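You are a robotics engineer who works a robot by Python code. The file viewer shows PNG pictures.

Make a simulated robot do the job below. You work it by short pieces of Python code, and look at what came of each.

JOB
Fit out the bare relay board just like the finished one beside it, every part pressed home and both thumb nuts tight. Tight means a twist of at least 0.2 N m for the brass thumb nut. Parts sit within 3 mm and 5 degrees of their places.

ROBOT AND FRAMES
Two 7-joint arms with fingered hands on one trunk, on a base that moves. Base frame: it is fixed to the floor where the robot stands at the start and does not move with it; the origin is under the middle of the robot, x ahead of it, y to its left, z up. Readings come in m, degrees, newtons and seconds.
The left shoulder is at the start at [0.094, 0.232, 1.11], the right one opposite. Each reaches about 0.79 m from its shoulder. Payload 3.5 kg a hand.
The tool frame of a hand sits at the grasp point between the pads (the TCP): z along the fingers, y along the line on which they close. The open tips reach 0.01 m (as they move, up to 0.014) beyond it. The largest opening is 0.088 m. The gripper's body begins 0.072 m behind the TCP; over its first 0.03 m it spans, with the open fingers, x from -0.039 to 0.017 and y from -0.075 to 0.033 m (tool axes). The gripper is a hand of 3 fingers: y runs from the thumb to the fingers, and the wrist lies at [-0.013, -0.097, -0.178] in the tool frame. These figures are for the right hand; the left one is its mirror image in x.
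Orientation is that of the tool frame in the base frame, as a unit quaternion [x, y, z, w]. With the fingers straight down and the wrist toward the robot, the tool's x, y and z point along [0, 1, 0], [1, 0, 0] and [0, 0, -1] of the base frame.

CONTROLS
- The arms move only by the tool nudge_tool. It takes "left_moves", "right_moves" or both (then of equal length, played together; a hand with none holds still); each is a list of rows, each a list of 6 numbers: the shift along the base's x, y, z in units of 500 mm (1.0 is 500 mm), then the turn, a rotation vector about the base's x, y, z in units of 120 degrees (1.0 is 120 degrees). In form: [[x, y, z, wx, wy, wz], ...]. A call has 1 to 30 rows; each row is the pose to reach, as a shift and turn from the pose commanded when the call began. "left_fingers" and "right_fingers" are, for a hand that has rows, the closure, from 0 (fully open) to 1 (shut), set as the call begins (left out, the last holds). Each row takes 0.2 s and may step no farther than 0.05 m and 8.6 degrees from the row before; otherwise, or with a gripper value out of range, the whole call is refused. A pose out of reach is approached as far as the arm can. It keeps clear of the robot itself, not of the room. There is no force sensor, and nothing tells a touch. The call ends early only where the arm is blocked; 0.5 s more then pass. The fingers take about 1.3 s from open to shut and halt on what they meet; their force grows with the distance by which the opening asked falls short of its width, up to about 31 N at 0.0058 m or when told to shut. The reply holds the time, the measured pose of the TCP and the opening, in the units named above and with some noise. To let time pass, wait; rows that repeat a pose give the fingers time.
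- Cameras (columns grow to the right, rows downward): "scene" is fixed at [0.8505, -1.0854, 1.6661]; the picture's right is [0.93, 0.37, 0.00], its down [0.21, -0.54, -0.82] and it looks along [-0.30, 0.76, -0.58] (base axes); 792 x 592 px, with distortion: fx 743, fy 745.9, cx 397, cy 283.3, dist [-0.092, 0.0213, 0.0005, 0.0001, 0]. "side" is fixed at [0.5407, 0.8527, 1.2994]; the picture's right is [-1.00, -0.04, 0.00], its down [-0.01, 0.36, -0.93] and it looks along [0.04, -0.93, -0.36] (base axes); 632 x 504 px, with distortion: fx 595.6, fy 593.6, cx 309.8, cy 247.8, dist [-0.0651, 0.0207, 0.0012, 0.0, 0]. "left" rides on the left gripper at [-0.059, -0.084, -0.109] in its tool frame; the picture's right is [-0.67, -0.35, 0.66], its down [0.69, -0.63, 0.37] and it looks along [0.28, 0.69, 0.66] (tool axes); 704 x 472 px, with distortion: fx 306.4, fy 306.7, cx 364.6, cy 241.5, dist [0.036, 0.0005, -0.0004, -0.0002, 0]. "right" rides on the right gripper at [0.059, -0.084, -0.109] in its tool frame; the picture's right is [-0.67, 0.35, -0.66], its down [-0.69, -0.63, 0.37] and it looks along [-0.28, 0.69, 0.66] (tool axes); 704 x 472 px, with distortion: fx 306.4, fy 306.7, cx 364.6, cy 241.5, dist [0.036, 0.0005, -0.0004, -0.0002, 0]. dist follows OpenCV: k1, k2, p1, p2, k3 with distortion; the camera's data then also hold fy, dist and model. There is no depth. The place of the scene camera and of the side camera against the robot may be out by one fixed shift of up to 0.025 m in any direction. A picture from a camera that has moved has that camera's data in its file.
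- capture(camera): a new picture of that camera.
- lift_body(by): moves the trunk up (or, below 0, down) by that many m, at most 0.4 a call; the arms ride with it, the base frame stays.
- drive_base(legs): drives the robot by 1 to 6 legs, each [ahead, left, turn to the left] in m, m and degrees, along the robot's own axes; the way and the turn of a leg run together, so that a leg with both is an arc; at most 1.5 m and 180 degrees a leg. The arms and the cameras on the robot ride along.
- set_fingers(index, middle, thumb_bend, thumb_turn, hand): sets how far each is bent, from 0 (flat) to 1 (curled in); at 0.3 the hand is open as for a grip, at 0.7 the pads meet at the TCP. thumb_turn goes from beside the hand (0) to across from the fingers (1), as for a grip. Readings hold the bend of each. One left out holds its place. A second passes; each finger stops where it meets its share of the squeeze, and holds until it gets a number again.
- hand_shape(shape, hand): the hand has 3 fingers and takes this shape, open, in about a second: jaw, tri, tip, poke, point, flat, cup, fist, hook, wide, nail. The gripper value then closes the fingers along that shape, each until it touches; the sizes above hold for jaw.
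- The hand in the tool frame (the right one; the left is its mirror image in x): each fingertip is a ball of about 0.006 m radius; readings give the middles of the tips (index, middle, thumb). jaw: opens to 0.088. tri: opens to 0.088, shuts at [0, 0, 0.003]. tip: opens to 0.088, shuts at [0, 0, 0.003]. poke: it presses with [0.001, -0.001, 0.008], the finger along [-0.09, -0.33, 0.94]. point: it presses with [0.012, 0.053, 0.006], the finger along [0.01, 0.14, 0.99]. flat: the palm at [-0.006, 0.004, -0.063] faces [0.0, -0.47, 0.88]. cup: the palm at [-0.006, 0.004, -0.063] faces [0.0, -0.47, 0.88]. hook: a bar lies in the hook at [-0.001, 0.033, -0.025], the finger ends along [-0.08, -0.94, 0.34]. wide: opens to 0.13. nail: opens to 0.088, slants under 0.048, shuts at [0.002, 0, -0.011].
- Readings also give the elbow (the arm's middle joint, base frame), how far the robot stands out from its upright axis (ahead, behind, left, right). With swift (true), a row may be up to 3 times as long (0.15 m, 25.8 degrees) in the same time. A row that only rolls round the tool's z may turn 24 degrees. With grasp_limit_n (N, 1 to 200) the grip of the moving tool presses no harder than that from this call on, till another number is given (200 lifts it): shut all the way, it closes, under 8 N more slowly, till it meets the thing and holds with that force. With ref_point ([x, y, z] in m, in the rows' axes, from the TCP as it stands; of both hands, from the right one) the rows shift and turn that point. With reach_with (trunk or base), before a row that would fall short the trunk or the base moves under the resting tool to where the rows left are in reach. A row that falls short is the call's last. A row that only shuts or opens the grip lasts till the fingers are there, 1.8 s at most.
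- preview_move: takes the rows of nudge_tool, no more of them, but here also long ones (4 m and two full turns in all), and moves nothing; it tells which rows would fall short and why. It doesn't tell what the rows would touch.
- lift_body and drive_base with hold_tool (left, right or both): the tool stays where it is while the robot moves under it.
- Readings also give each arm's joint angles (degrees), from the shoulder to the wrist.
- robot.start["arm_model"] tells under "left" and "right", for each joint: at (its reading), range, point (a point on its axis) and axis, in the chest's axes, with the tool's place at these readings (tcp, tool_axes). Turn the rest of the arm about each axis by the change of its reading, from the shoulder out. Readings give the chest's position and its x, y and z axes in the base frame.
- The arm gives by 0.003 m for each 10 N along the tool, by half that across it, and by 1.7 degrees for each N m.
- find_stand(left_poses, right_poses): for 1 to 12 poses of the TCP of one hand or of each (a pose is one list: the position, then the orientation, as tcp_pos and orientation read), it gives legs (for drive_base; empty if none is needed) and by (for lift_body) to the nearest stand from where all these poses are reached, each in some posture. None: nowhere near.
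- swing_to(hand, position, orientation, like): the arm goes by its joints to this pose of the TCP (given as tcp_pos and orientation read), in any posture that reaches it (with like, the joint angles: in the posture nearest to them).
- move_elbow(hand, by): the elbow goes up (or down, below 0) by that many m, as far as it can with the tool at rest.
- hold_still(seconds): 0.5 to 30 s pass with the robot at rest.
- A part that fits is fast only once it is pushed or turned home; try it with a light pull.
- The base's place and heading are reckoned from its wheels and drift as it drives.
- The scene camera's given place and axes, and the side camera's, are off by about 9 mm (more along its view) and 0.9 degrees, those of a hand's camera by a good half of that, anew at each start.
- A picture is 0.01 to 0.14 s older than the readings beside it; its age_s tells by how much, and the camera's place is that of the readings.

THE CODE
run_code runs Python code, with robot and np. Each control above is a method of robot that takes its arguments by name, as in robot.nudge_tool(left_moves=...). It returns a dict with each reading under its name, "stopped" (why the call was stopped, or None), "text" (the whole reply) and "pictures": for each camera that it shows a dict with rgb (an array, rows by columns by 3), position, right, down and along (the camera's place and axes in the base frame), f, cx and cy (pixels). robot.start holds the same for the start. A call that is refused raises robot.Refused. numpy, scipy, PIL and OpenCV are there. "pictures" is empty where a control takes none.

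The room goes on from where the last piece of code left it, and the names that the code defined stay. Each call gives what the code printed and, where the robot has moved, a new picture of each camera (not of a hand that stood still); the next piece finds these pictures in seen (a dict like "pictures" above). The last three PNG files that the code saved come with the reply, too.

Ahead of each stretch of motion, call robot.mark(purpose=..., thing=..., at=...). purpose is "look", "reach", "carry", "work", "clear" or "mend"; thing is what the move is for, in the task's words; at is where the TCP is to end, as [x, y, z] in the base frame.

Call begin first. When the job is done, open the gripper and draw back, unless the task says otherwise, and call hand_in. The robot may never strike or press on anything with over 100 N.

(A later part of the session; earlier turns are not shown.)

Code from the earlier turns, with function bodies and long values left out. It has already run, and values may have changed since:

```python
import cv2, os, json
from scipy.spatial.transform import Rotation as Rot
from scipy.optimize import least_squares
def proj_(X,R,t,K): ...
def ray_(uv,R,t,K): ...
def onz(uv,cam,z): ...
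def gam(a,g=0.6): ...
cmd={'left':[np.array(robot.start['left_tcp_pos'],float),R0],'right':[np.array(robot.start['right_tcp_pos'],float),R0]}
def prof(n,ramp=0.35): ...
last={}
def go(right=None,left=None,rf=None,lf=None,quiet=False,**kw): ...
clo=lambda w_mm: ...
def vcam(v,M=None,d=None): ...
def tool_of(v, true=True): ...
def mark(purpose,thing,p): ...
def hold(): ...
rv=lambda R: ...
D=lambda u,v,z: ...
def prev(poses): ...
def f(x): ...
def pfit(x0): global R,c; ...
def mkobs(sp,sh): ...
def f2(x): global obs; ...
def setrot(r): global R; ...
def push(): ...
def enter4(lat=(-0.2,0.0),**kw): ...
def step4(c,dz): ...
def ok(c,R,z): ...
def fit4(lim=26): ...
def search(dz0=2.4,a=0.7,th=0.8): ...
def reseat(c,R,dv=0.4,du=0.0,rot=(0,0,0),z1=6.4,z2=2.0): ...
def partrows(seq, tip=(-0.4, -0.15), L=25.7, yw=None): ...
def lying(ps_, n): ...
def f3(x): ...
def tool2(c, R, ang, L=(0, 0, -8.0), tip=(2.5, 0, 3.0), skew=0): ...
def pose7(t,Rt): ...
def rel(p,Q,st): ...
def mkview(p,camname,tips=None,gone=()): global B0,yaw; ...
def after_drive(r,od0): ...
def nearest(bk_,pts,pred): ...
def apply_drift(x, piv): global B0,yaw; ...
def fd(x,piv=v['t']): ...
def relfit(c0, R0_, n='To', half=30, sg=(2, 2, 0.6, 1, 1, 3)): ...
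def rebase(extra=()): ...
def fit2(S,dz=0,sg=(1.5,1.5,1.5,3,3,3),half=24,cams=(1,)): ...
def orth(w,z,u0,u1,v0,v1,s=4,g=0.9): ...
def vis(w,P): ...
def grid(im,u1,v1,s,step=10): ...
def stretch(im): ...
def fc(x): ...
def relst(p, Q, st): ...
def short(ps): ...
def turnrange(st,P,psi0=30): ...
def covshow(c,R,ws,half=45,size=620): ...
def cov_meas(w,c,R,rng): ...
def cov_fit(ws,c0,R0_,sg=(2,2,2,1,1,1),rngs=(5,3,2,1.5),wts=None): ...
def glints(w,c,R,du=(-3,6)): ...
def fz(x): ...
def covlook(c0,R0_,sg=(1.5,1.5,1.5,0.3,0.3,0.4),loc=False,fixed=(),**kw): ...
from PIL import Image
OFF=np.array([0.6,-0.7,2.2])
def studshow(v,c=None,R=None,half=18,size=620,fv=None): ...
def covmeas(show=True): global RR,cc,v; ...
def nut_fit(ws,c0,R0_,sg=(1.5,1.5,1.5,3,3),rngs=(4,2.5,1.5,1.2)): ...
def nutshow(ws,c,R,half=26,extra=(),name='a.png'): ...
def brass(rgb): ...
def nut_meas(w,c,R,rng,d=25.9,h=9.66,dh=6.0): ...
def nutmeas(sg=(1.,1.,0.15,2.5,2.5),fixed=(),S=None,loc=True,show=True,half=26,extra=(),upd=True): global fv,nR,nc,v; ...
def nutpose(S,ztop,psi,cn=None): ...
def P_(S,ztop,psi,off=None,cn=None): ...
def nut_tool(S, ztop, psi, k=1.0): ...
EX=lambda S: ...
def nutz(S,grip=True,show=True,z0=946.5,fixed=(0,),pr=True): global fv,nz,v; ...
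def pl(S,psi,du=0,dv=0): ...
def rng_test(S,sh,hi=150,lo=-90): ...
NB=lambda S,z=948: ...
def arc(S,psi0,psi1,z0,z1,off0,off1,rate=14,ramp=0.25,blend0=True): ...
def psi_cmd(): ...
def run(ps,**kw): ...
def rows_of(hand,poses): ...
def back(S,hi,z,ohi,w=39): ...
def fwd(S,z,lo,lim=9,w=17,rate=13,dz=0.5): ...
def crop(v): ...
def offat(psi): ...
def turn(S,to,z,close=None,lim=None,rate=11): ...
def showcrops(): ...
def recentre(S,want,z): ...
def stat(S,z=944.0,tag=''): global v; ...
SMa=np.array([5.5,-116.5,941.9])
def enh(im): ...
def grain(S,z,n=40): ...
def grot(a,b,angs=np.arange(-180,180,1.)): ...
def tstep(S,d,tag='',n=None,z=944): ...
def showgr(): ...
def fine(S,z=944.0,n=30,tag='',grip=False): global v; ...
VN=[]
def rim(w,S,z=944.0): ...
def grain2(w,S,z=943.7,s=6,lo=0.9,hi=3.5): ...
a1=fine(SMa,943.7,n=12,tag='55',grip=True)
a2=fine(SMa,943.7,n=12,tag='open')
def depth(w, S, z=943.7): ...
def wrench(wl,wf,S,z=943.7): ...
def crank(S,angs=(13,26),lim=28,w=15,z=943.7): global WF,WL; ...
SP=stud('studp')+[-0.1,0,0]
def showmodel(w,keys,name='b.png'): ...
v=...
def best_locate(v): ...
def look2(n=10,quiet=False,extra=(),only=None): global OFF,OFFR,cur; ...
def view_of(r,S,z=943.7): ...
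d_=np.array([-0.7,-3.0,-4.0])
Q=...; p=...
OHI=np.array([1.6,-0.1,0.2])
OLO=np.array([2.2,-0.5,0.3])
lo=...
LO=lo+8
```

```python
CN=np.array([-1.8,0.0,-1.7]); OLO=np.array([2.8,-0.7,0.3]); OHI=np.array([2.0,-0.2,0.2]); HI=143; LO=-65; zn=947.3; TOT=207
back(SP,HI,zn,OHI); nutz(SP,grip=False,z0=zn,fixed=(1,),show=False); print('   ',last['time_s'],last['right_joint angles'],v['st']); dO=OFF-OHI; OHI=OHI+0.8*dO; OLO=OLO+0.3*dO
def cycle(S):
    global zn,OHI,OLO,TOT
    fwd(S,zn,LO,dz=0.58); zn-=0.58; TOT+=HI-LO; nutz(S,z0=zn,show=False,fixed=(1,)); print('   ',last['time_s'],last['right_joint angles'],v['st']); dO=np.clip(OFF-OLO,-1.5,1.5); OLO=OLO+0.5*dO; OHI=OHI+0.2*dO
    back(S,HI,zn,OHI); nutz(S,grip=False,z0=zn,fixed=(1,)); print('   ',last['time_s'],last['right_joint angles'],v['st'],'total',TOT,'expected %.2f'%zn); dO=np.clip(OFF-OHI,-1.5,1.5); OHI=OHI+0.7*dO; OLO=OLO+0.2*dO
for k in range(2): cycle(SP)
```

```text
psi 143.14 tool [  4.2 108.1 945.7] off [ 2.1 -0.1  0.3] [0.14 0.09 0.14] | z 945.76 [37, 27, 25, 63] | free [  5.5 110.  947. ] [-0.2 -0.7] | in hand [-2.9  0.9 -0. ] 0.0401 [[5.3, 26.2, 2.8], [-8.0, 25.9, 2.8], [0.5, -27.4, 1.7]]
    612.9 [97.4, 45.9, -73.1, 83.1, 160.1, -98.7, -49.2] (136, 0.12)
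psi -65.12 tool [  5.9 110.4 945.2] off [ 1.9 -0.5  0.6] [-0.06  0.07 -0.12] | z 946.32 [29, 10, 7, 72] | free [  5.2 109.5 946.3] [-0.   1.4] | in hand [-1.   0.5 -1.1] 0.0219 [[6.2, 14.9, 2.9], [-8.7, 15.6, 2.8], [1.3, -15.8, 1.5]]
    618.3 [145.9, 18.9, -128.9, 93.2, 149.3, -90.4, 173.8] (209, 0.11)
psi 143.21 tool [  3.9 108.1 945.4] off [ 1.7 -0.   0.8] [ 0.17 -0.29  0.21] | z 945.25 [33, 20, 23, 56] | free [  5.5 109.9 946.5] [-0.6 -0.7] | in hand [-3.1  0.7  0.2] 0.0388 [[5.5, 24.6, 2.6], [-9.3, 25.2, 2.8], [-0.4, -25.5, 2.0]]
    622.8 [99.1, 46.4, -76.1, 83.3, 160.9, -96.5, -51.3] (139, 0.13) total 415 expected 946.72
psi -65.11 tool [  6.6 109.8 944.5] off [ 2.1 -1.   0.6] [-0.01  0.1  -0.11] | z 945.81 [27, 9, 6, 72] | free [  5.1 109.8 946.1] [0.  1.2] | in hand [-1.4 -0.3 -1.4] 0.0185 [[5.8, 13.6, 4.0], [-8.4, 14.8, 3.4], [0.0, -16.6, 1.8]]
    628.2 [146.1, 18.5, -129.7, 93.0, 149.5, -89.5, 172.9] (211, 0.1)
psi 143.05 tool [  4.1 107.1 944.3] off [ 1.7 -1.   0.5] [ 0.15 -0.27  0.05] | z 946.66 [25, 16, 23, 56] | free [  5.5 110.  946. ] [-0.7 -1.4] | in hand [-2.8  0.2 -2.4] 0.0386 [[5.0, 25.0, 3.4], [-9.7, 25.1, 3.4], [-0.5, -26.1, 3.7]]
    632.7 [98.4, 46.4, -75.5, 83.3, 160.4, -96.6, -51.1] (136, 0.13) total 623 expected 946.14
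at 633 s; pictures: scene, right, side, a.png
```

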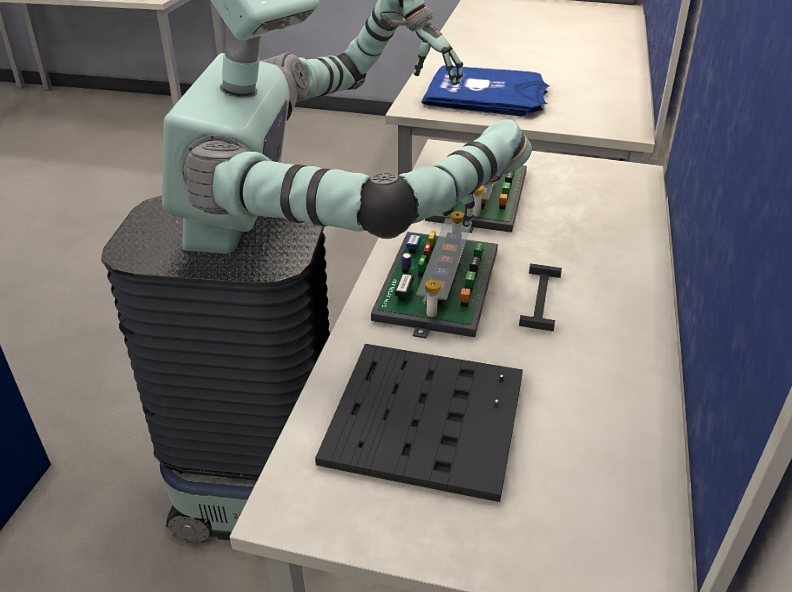

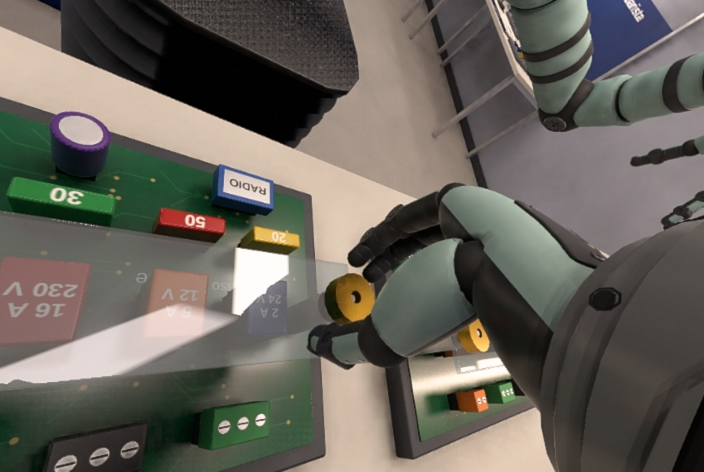

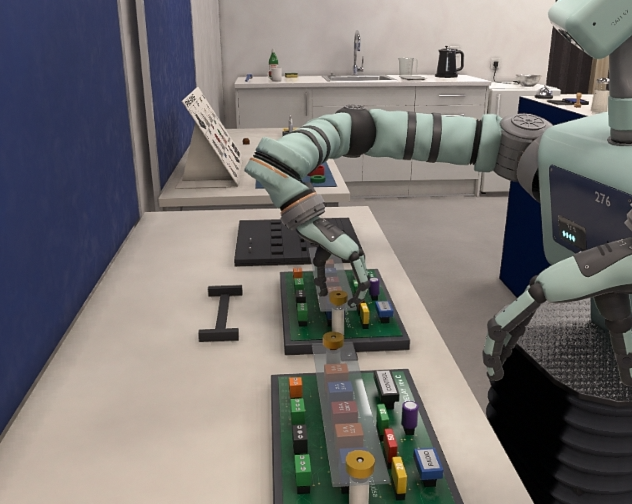

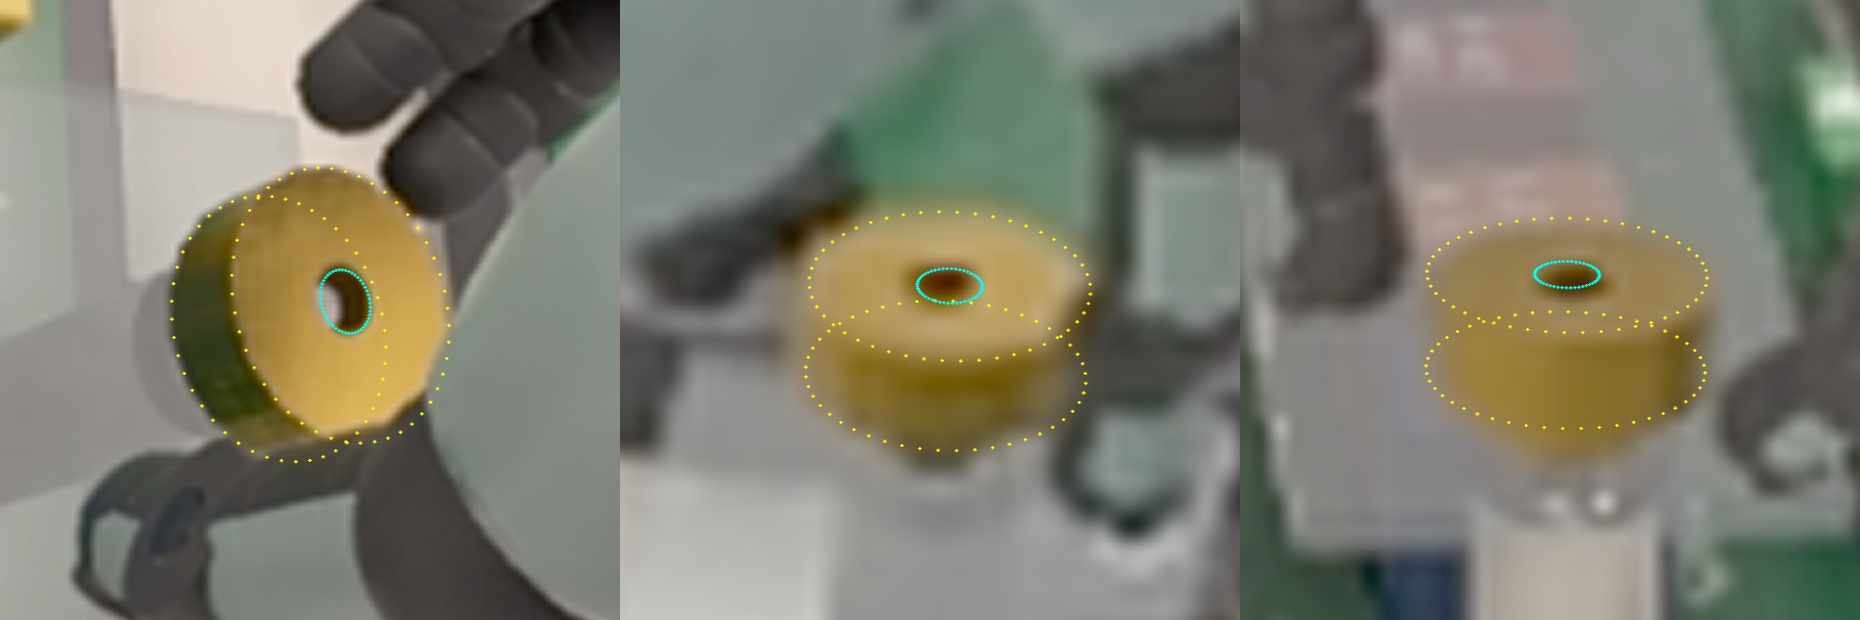

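```python
for k in range(3): cycle(SP)
```

```text
psi -64.93 tool [  6.3 110.7 943.3] off [ 1.7 -0.5 -0. ] [0.12 0.33 0.07] | z 945.31 [28, 10, 8, 72] | free [  5.3 109.3 945.1] [-0.4  1.3] | in hand [-1.4  0.6 -2. ] 0.0215 [[5.0, 16.5, 3.0], [-9.1, 16.1, 3.5], [0.1, -15.6, 1.0]]
    638.2 [145.8, 19.1, -128.8, 93.2, 149.1, -90.2, 173.4] (211, 0.11)
psi 143.23 tool [  4.5 108.3 944.5] off [ 1.9 -0.4  1.1] [ 0.32 -0.33  0.23] | z 944.28 [36, 26, 26, 56] | free [  5.5 110.  945.3] [-0.7 -0.9] | in hand [-2.5  0.9  0.3] 0.0377 [[4.9, 25.6, 2.9], [-10.3, 26.1, 3.2], [-0.2, -26.1, 2.4]]
    642.7 [98.3, 46.1, -75.4, 83.0, 160.4, -96.8, -51.3] (141, 0.1) total 831 expected 945.56
psi -64.86 tool [  6.4 110.2 943.3] off [ 1.6 -0.7  0.4] [-0.18  0.4   0.14] | z 945.01 [28, 10, 6, 67] | free [  5.4 109.2 944.8] [ 1.4 -0.6] | in hand [-1.3  0.2 -1.7] 0.0193 [[4.1, 15.2, 3.3], [-9.0, 15.3, 3.1], [-0.2, -16.8, 1.4]]
    648.1 [145.3, 18.5, -129.2, 92.8, 149.0, -89.8, 173.0] (208, 0.1)
psi 143.11 tool [  4.  108.7 943.1] off [1.6 0.1 0.7] [ 0.3  -0.14  0.11] | z 943.75 [32, 21, 24, 57] | free [  5.5 110.  944.9] [-0.6 -0.8] | in hand [-2.5  0.4 -0.6] 0.0375 [[4.9, 24.1, 3.8], [-8.6, 25.1, 4.1], [-1.1, -26.3, 2.8]]
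    652.5 [98.3, 46.1, -75.7, 83.0, 160.5, -96.4, -51.5] (141, 0.12) total 1039 expected 944.98
psi -64.88 tool [  6.5 110.  943.1] off [ 1.5 -0.8  0.7] [0.1  0.4  0.12] | z 944.49 [28, 10, 7, 61] | free [  5.3 109.2 944.2] [ 1.9 -0.4] | in hand [-1.4 -0.1 -1.4] 0.0198 [[4.5, 15.4, 2.7], [-9.2, 15.4, 2.8], [-0.3, -17.0, 1.4]]
    658.2 [145.8, 18.5, -129.6, 93.0, 149.3, -89.3, 172.5] (208, 0.1)
psi 143.41 tool [  4.4 107.9 943. ] off [ 1.9 -0.3  1.2] [ 0.23 -0.34  0.42] | z 942.97 [32, 21, 27, 63] | free [  5.5 109.9 944.3] [-0.4 -0.7] | in hand [-2.9  1.2  0.1] 0.0376 [[5.2, 24.3, 3.7], [-9.3, 25.8, 3.5], [-0.2, -26.1, 2.9]]
    662.7 [97.4, 46.0, -73.7, 83.2, 159.7, -98.0, -50.1] (136, 0.12) total 1247 expected 944.40
at 663 s; pictures: scene, side, a.png
```

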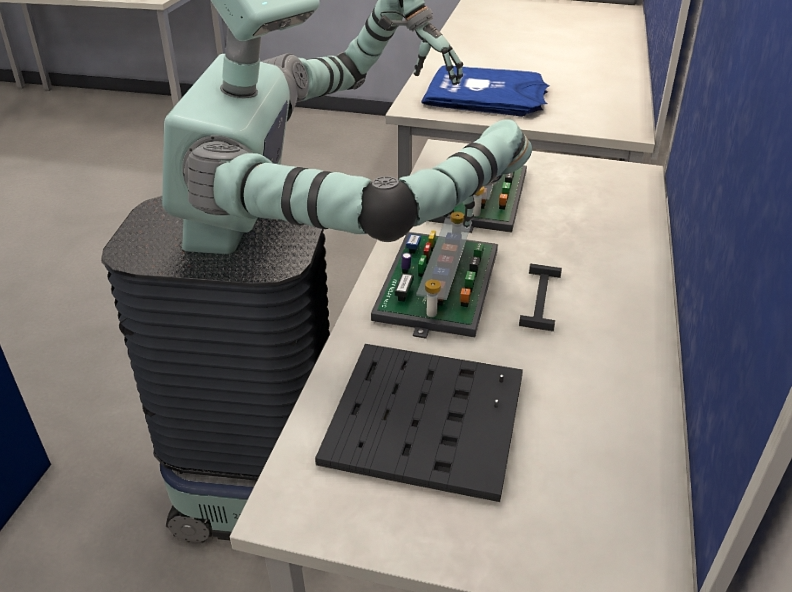

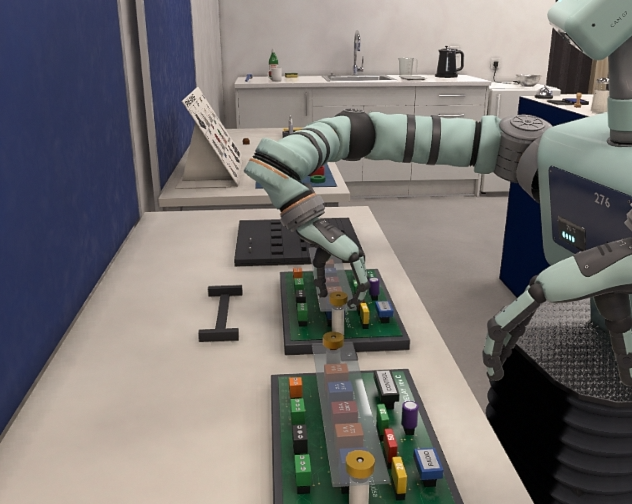

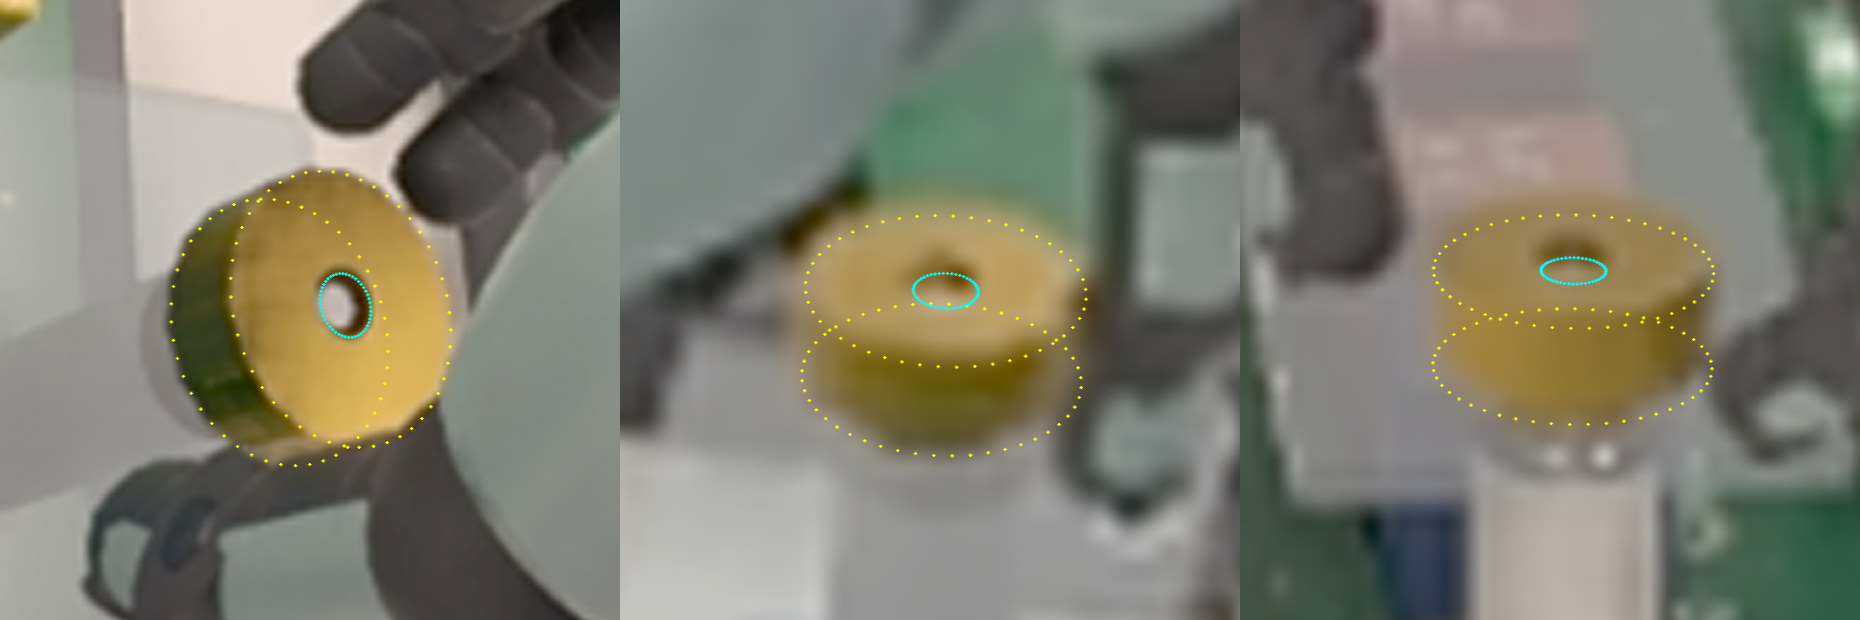

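```python
SPa=np.array([5.35,109.6,941.9]); print('depth',depth(v,SPa,944.4))
fwd(SP,zn,LO,dz=0.5); zn-=0.5; TOT+=HI-LO
r=dict(last); caps=[{**r,**robot.capture(camera='right')} for i in range(2)]; print((np.array(r['right_fingertips'])*1000).round(1).tolist())
go(right=hold(),rf=clo(39),quiet=True); WF=fine(SPa,943.9,n=12,tag='open')
for x in caps: print(wrench(view_of(x,SPa,943.9),WF,SPa,943.9))
print('depth',depth(WF,SPa,943.9)); nutz(SP,grip=False,z0=zn,fixed=(1,))
```

```text
depth (np.float64(-0.74), np.float64(47.8))
[[5.7, 14.8, 3.2], [-8.5, 15.5, 3.2], [-1.1, -17.0, 1.9]]
open psi -65.007 cmd -65.00 off [ 1.09 -0.58  0.31] [-0.077  0.282 -0.007] | in hand [-1.2  0.3 -2. ] w 0.038 [[5.2, 26.0, 3.8], [-9.0, 25.6, 3.3], [0.0, -25.2, 2.6]]
force [1.3 1.4 0. ] N, rot [ 0.133 -0.07   0.231] deg, twist about the stud 0.136 N m, nut in hand [-1.4  0.4 -2. ]
force [1.3 1.4 0. ] N, rot [ 0.134 -0.065  0.233] deg, twist about the stud 0.137 N m, nut in hand [-1.4  0.4 -2. ]
depth (np.float64(-1.26), np.float64(47.8))
psi -65.00 tool [  6.2 110.4 941.9] off [ 1.1 -0.6  0.3] [-0.08  0.27 -0.  ] | z 943.52 [37, 31, 19, 72] | free [  5.2 109.8 944. ] [0.1 0.4] | in hand [-1.3  0.3 -1.6] 0.038 [[5.2, 26.0, 3.8], [-9.0, 25.6, 3.3], [0.0, -25.2, 2.6]]
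at 670 s; pictures: scene, right, side, a.png
```

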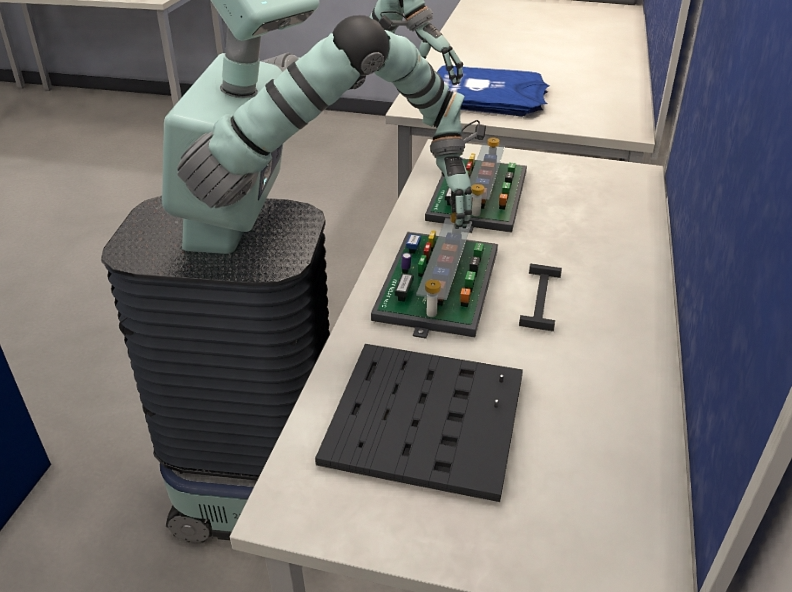

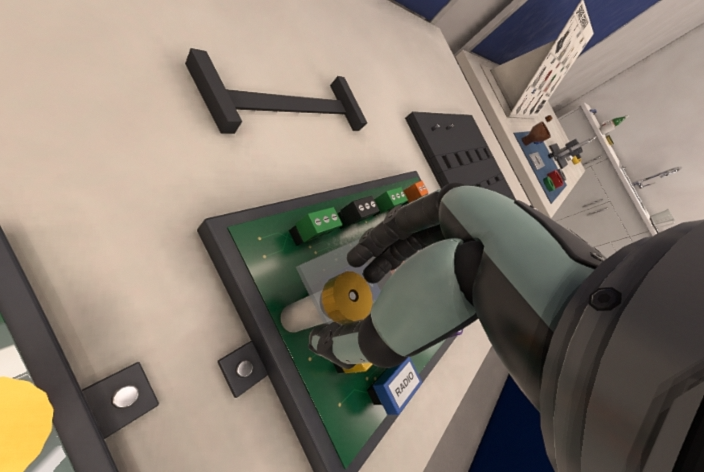

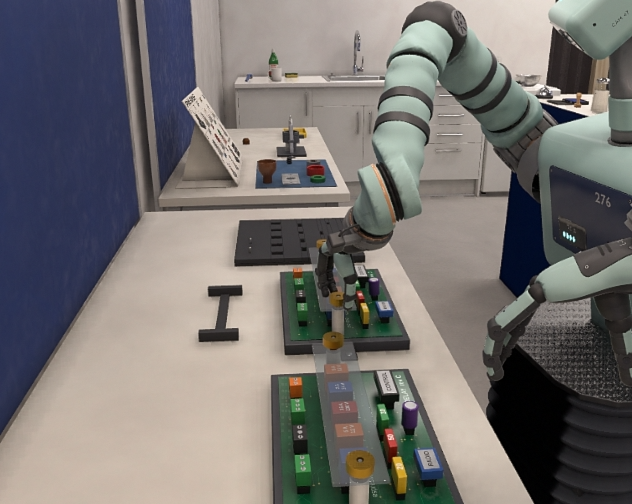

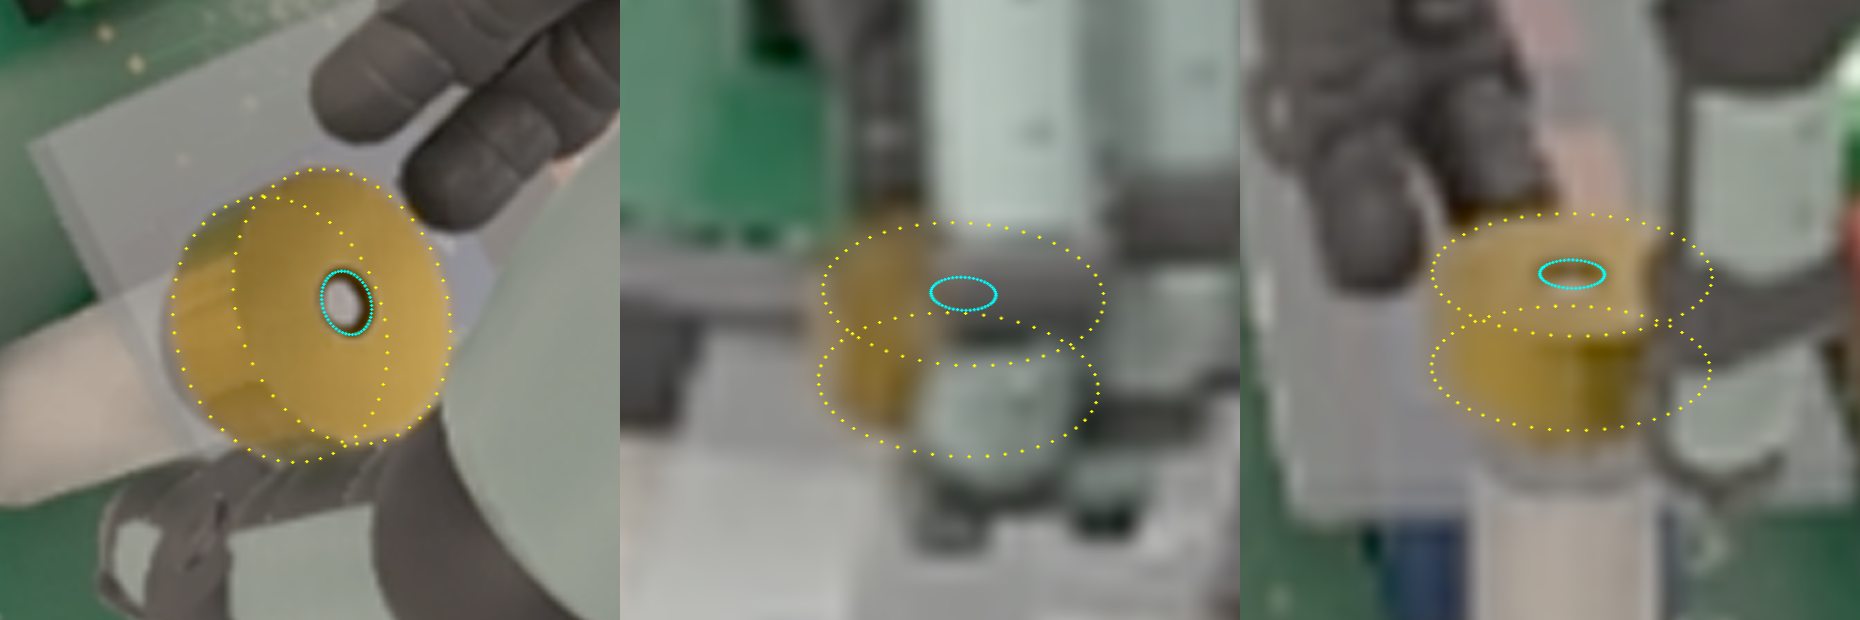

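```python
CN=np.array([-0.7,0.0,-1.8]); Om=np.array([1.6,-0.5,0.4])
ang=[-62,-52,-37,-20,-3,13,28,40,50,60,70]
ps=[P_(SPa,943.8,x,off=OFF*(1-f)+Om*f,cn=CN) for x,f in zip(ang,np.linspace(0.1,1,len(ang)))]
r=run(ps,quiet=True); caps=[{**r,**robot.capture(camera='right')} for i in range(2)]
r2=robot.hold_still(seconds=0.5); last.clear(); last.update(r2); print(r['time_s'],r2['time_s'])
WF=fine(SPa,943.8,n=12,tag='settled'); print(WF['st'])
for x in caps: print(wrench(view_of(x,SPa,943.8),WF,SPa,943.8))
print(depth(WF,SPa,943.8))
```

```text
672.3 672.8
settled psi 70.166 cmd 70.00 off [ 2.   -1.05  1.11] [-0.179 -0.135  0.166] | in hand [-0.1  0.4 -1.1] w 0.0383 [[5.3, 25.3, 4.8], [-9.0, 25.6, 3.3], [0.1, -25.8, 3.1]]
(125, 0.09)
force [-1.1  1.6  1.1] N, rot [ 0.031 -0.044  0.042] deg, twist about the stud 0.024 N m, nut in hand [-0.4  0.2 -0.8]
force [-1.2  1.5  1.1] N, rot [ 0.052 -0.04   0.06 ] deg, twist about the stud 0.035 N m, nut in hand [-0.4  0.2 -0.8]
(np.float64(-1.22), np.float64(48.2))
at 673 s; pictures: scene, right, side
```

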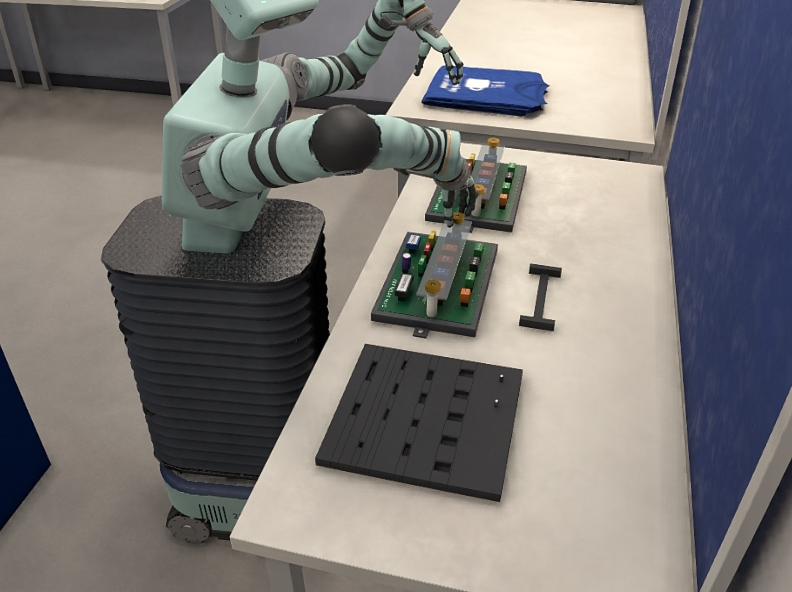

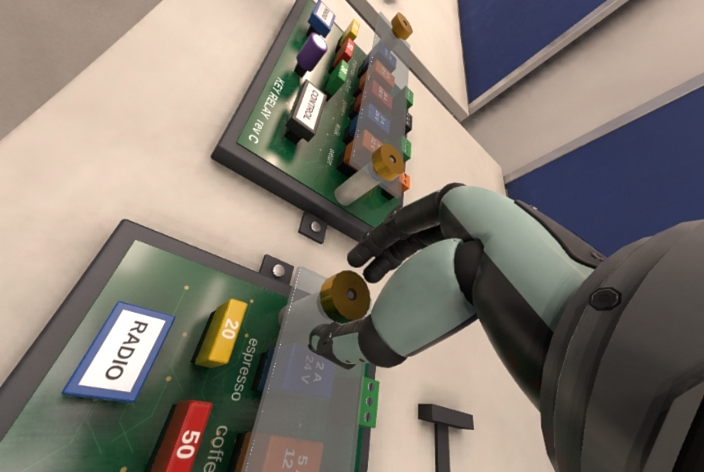

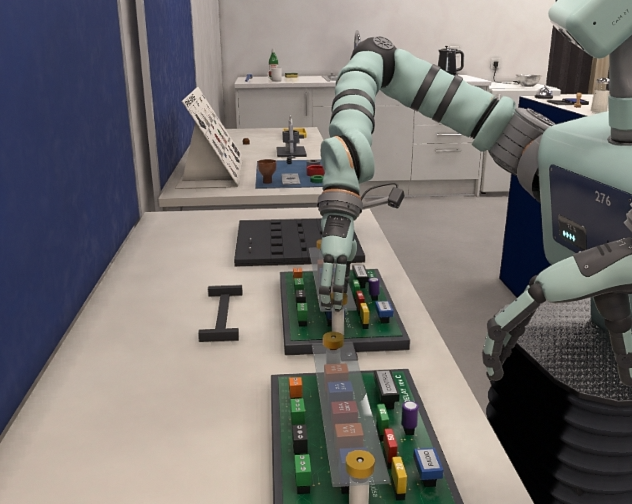

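```python
CROPS=[crop(WF)]
crank(SPa,angs=(0,10,20,30),z=943.8); showcrops()
```

```text
open psi 40.142 cmd 40.00 off [ 2.48 -1.01  0.3 ] [-0.283 -0.3    0.141] | in hand [ 0.1 -0.  -1.9] w 0.0366 [[4.5, 25.6, 4.5], [-9.8, 25.4, 2.8], [0.5, -25.9, 2.7]]
t 672.8 675.1 [675.1, 675.1, 675.1] 676.6 tips [[5.0, 15.4, 2.8], [-9.3, 15.4, 3.8], [0.6, -16.1, 2.9]]
   0.032 (130, 0.14) force [-1.  -0.   1.6] N, rot [ 0.103  0.052 -0.066] deg, twist about the stud -0.039 N m, nut in hand [ 0.   0.1 -1.4]
   0.032 (127, 0.13) force [-1.1  0.3  1.4] N, rot [ 0.066  0.02  -0.076] deg, twist about the stud -0.045 N m, nut in hand [-0.   0.1 -1.5]
   0.032 (126, 0.16) force [-0.9  0.1  1.1] N, rot [ 0.07  -0.006 -0.104] deg, twist about the stud -0.061 N m, nut in hand [ 0.   0.1 -1.6]
 depth (np.float64(-1.3), np.float64(47.9))
at 677 s; pictures: scene, right, side, a.png
```

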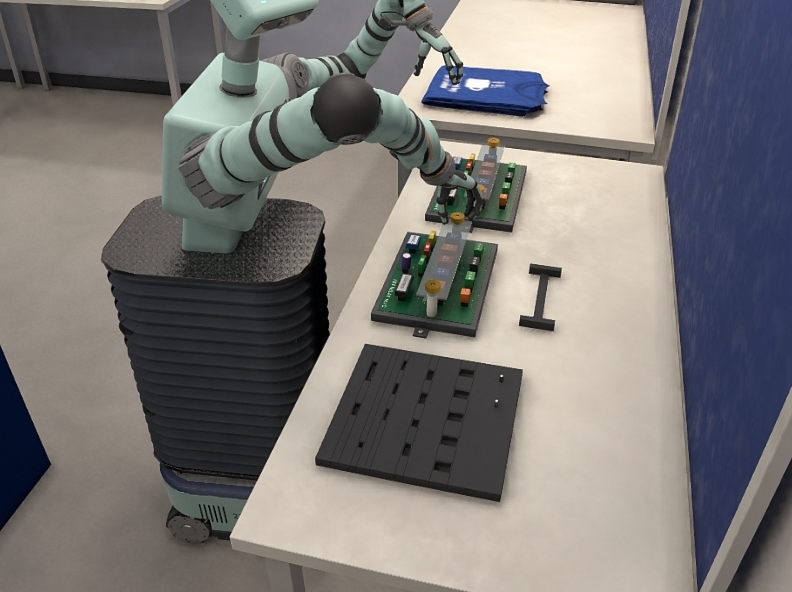

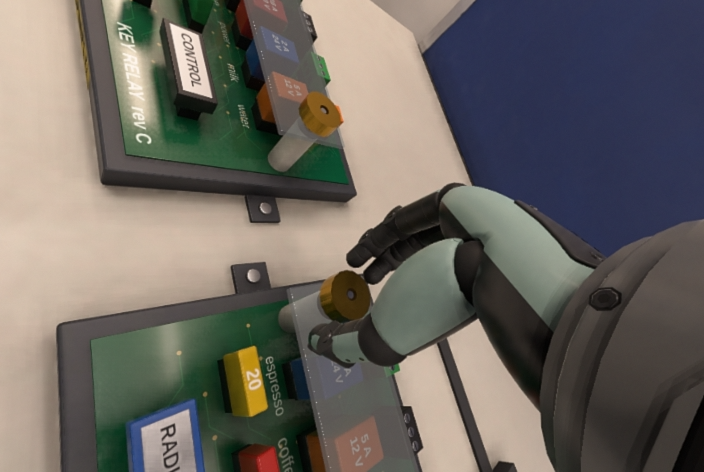

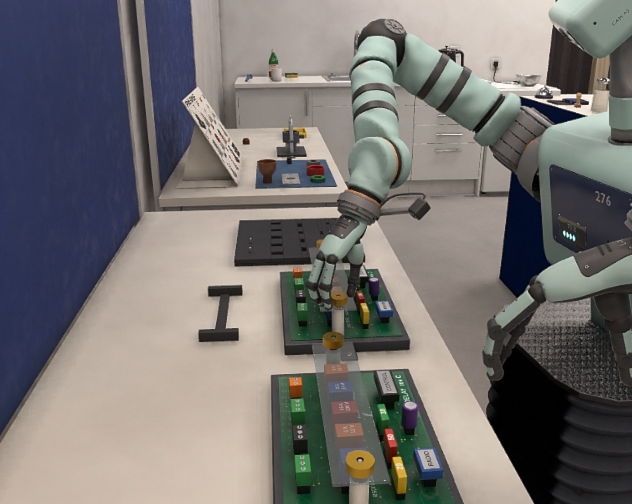

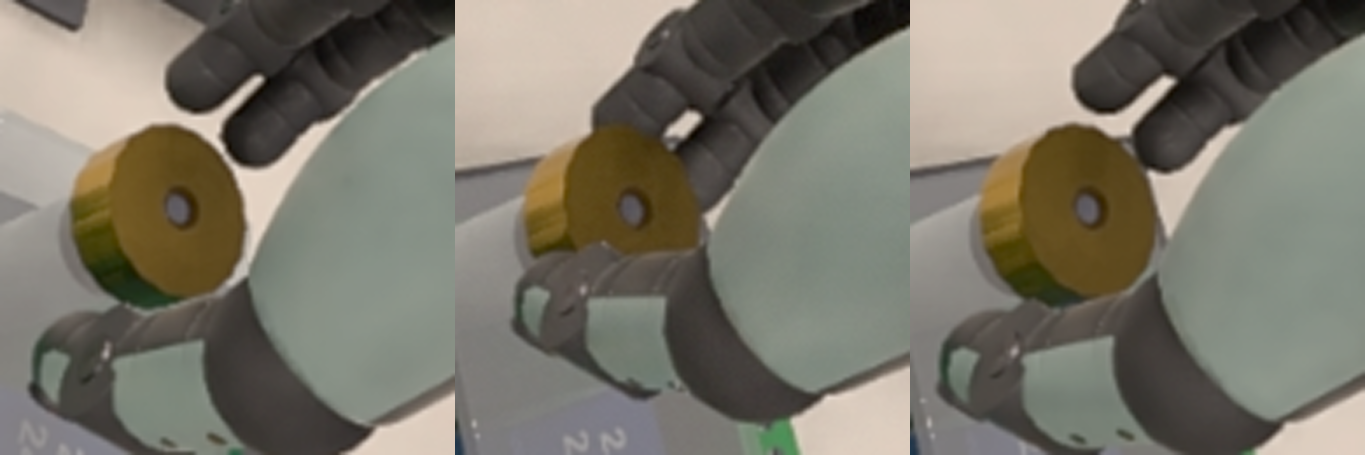

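```python
crank(SPa,angs=(0,11,22,33,44,55),z=943.8,lim=24); showcrops()
```

```text
open psi -15.033 cmd -15.00 off [ 0.43 -0.87  2.  ] [ 0.056  0.046 -0.033] | in hand [ 0.5  2.  -0.2] w 0.0369 [[5.1, 24.8, 3.3], [-9.7, 23.7, 4.0], [0.4, -25.9, 3.2]]
t 676.6 679.1 [679.1, 679.1, 679.1] 680.5 tips [[6.4, 14.2, 3.7], [-9.9, 14.9, 2.4], [-1.2, -16.1, 2.3]]
   0.037 (172, 0.35) force [ 6.2  5.4 -0.2] N, rot [ 0.179  0.138 -0.088] deg, twist about the stud -0.063 N m, nut in hand [-0.5  1.3 -0.3]
   0.037 (174, 0.35) force [ 5.8  5.2 -0.7] N, rot [ 0.167  0.084 -0.04 ] deg, twist about the stud -0.035 N m, nut in hand [-0.4  1.4 -0.4]
   0.037 (172, 0.34) force [ 5.9  5.3 -0.3] N, rot [ 0.171  0.116 -0.093] deg, twist about the stud -0.066 N m, nut in hand [-0.5  1.4 -0.3]
 depth (np.float64(-1.52), np.float64(48.2))
at 681 s; pictures: scene, right, side, a.png
```

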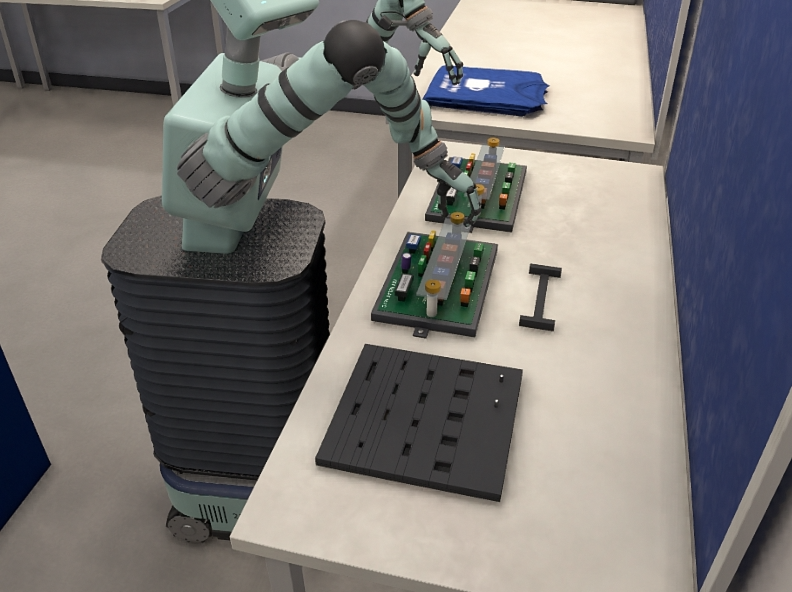

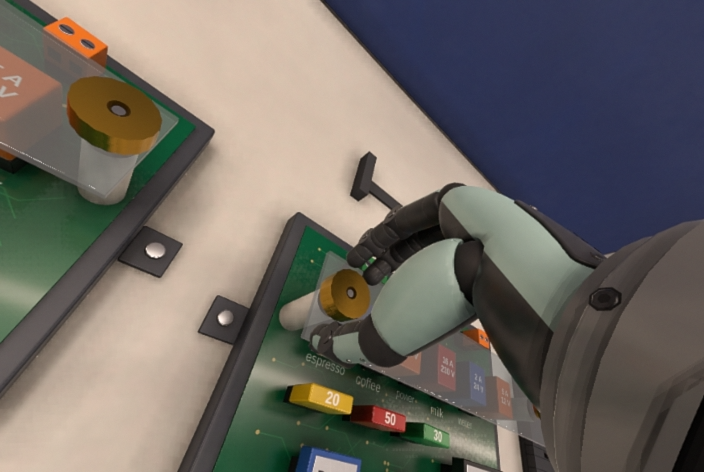

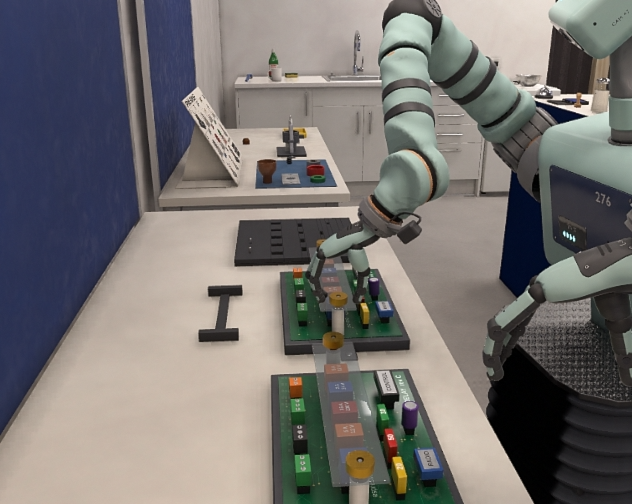

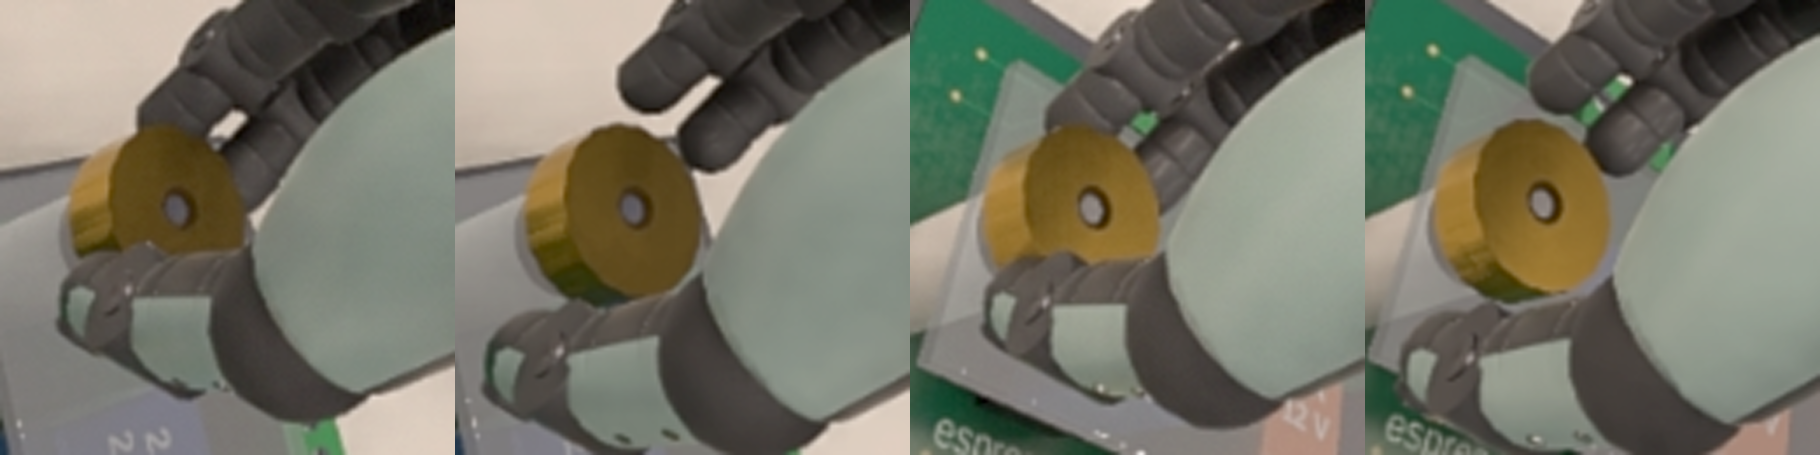

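```python
def relpose(wl,wf):
    # motion of the tool from the free view to the loaded one, by tracking scene features
    g0=cv2.cvtColor(gam(wf['rgb'],0.7),cv2.COLOR_RGB2GRAY); g1=cv2.cvtColor(gam(wl['rgb'],0.7),cv2.COLOR_RGB2GRAY)
    m=np.full(g0.shape,255,np.uint8); cv2.fillPoly(m,[np.array([[290,250],[330,215],[400,175],[470,168],[600,225],[704,205],[704,472],[520,472],[480,350],[380,385],[290,365]])],0); m[:8]=0;m[-8:]=0;m[:,:8]=0;m[:,-8:]=0
    p0=cv2.goodFeaturesToTrack(cv2.GaussianBlur(g0,(0,0),0.8),300,0.01,7,mask=m); kw=dict(winSize=(15,15),maxLevel=2,criteria=(3,50,0.001))
    p1,s1,_=cv2.calcOpticalFlowPyrLK(g0,g1,p0,None,**kw); pb,s2,_=cv2.calcOpticalFlowPyrLK(g1,g0,p1,None,**kw); ok=(s1[:,0]>0)&(s2[:,0]>0)&(np.linalg.norm((pb-p0)[:,0],axis=1)<0.2)
    p0,p1=p0[ok,0].astype(float),p1[ok,0].astype(float); R,t,K=wf['nom']; ry=ray_(p0,R,t,K); ry/=np.linalg.norm(ry,axis=1)[:,None]
    def hit(z): return np.where(ry[:,2]<-0.02,(z-t[2])/np.minimum(ry[:,2],-0.02),3000)
    X=t+ry*hit(892)[:,None]; onb=(np.abs(X[:,0]-5)<115)&(X[:,1]>-140)&(X[:,1]<520); d=np.where(onb,hit(897),hit(868)); X=t+ry*d[:,None]
    d=np.where((X[:,0]<-140)|(X[:,1]<-520),np.maximum(d,900),d); X=t+ry*d[:,None]; tt,Rt=tool_of(wf,False)
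    def f(x):
        dR=Rot.from_rotvec(np.radians(x[3:])).as_matrix(); return (proj_(X,R@dR.T,tt+x[:3]+dR@(t-tt),K)-p1).ravel()
    s=least_squares(f,np.zeros(6),loss='cauchy',f_scale=0.15); C=np.linalg.inv(s.jac.T@s.jac)*0.15**2
    return s.x,np.sqrt(np.diag(C)),len(p0),np.median(np.abs(f(s.x)))
def wrench2(wl,wf,S,z=943.8):
    x,sd,n,e=relpose(wl,wf); F=np.r_[x[:2]/0.15,x[2]/0.3]; tt,Rt=tool_of(wf,False); arm=np.array([0,0,-0.004]) if S is None else np.clip(np.r_[S[:2],z-5]-tt-x[:3],-5,5)/1000
    tn,Rn=tool_of(wl,False)
    return 'force %s rot %s ±%.3f (%d, %.2f) twist %.3f N m | by the camera data: shift %s rot %s'%(F.round(1),x[3:].round(3),sd[5],n,e,(x[3:]/1.7-np.cross(arm,F))[2],(tn-tt).round(1),rv(Rn@Rt.T).round(2))
for w_ in WL: print(wrench2(w_,WF,SPa))
print('nut 1, slow:',wrench2(a1,a2,SMa))
cm=WF['nom']; Xs=onz(np.array([[118.,108.]]),vcam(WF),943.8)[0]; print('sample nut',Xs, depth(WF,Xs,943.8))
def bore(w,S,z=943.8):
    c,R,cnt,e=nut_fit([w],np.r_[S[:2],z],np.eye(3),sg=(2,2,0.05,0.05,0.05),rngs=(6,4,2.5,1.5,1.2)); im=orth(w,z,c[0]-15,c[0]+15,c[1]-15,c[1]+15,s=20,g=0.7); d=vcam(w)[1]-c; print(c.round(1),'elev',np.degrees(np.arctan2(d[2],np.hypot(*d[:2]))).round(1)); return im
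Image.fromarray(np.hstack([bore(WF,Xs),bore(WF,SPa),bore([w for w in VN if abs(w['psi']-7.1)<0.5][-1],SMa)])).save('a.png')
```

```text
force [ 3.6  4.  -1.3] rot [ 0.142 -0.071  0.026] ±0.008 (169, 0.16) twist 0.009 N m | by the camera data: shift [ 1.   2.1 -0.4] rot [-0.01 -0.08  0.09]
force [ 3.9  4.1 -1.6] rot [ 0.149 -0.015  0.056] ±0.010 (145, 0.22) twist 0.027 N m | by the camera data: shift [ 1.   2.1 -0.4] rot [-0.01 -0.08  0.09]
force [ 4.   4.3 -1.4] rot [ 0.136 -0.011  0.023] ±0.007 (168, 0.15) twist 0.007 N m | by the camera data: shift [ 1.   2.1 -0.4] rot [-0.01 -0.08  0.09]
nut 1, slow: force [-21.6  12.6  -1.9] rot [0.162 0.363 0.262] ±0.009 (252, 0.33) twist 0.213 N m | by the camera data: shift [-4.3  1.7  0.7] rot [0.09 0.09 0.09]
sample nut [ 25.6346 229.4332 943.8   ] (np.float64(-1.2), np.float64(50.1))
[ 24.  228.6 946. ] elev 50.1
[  4.8 109.1 943.8] elev 48.2
[   5.7 -116.7  943.8] elev 48.0
at 681 s; pictures: a.png
```

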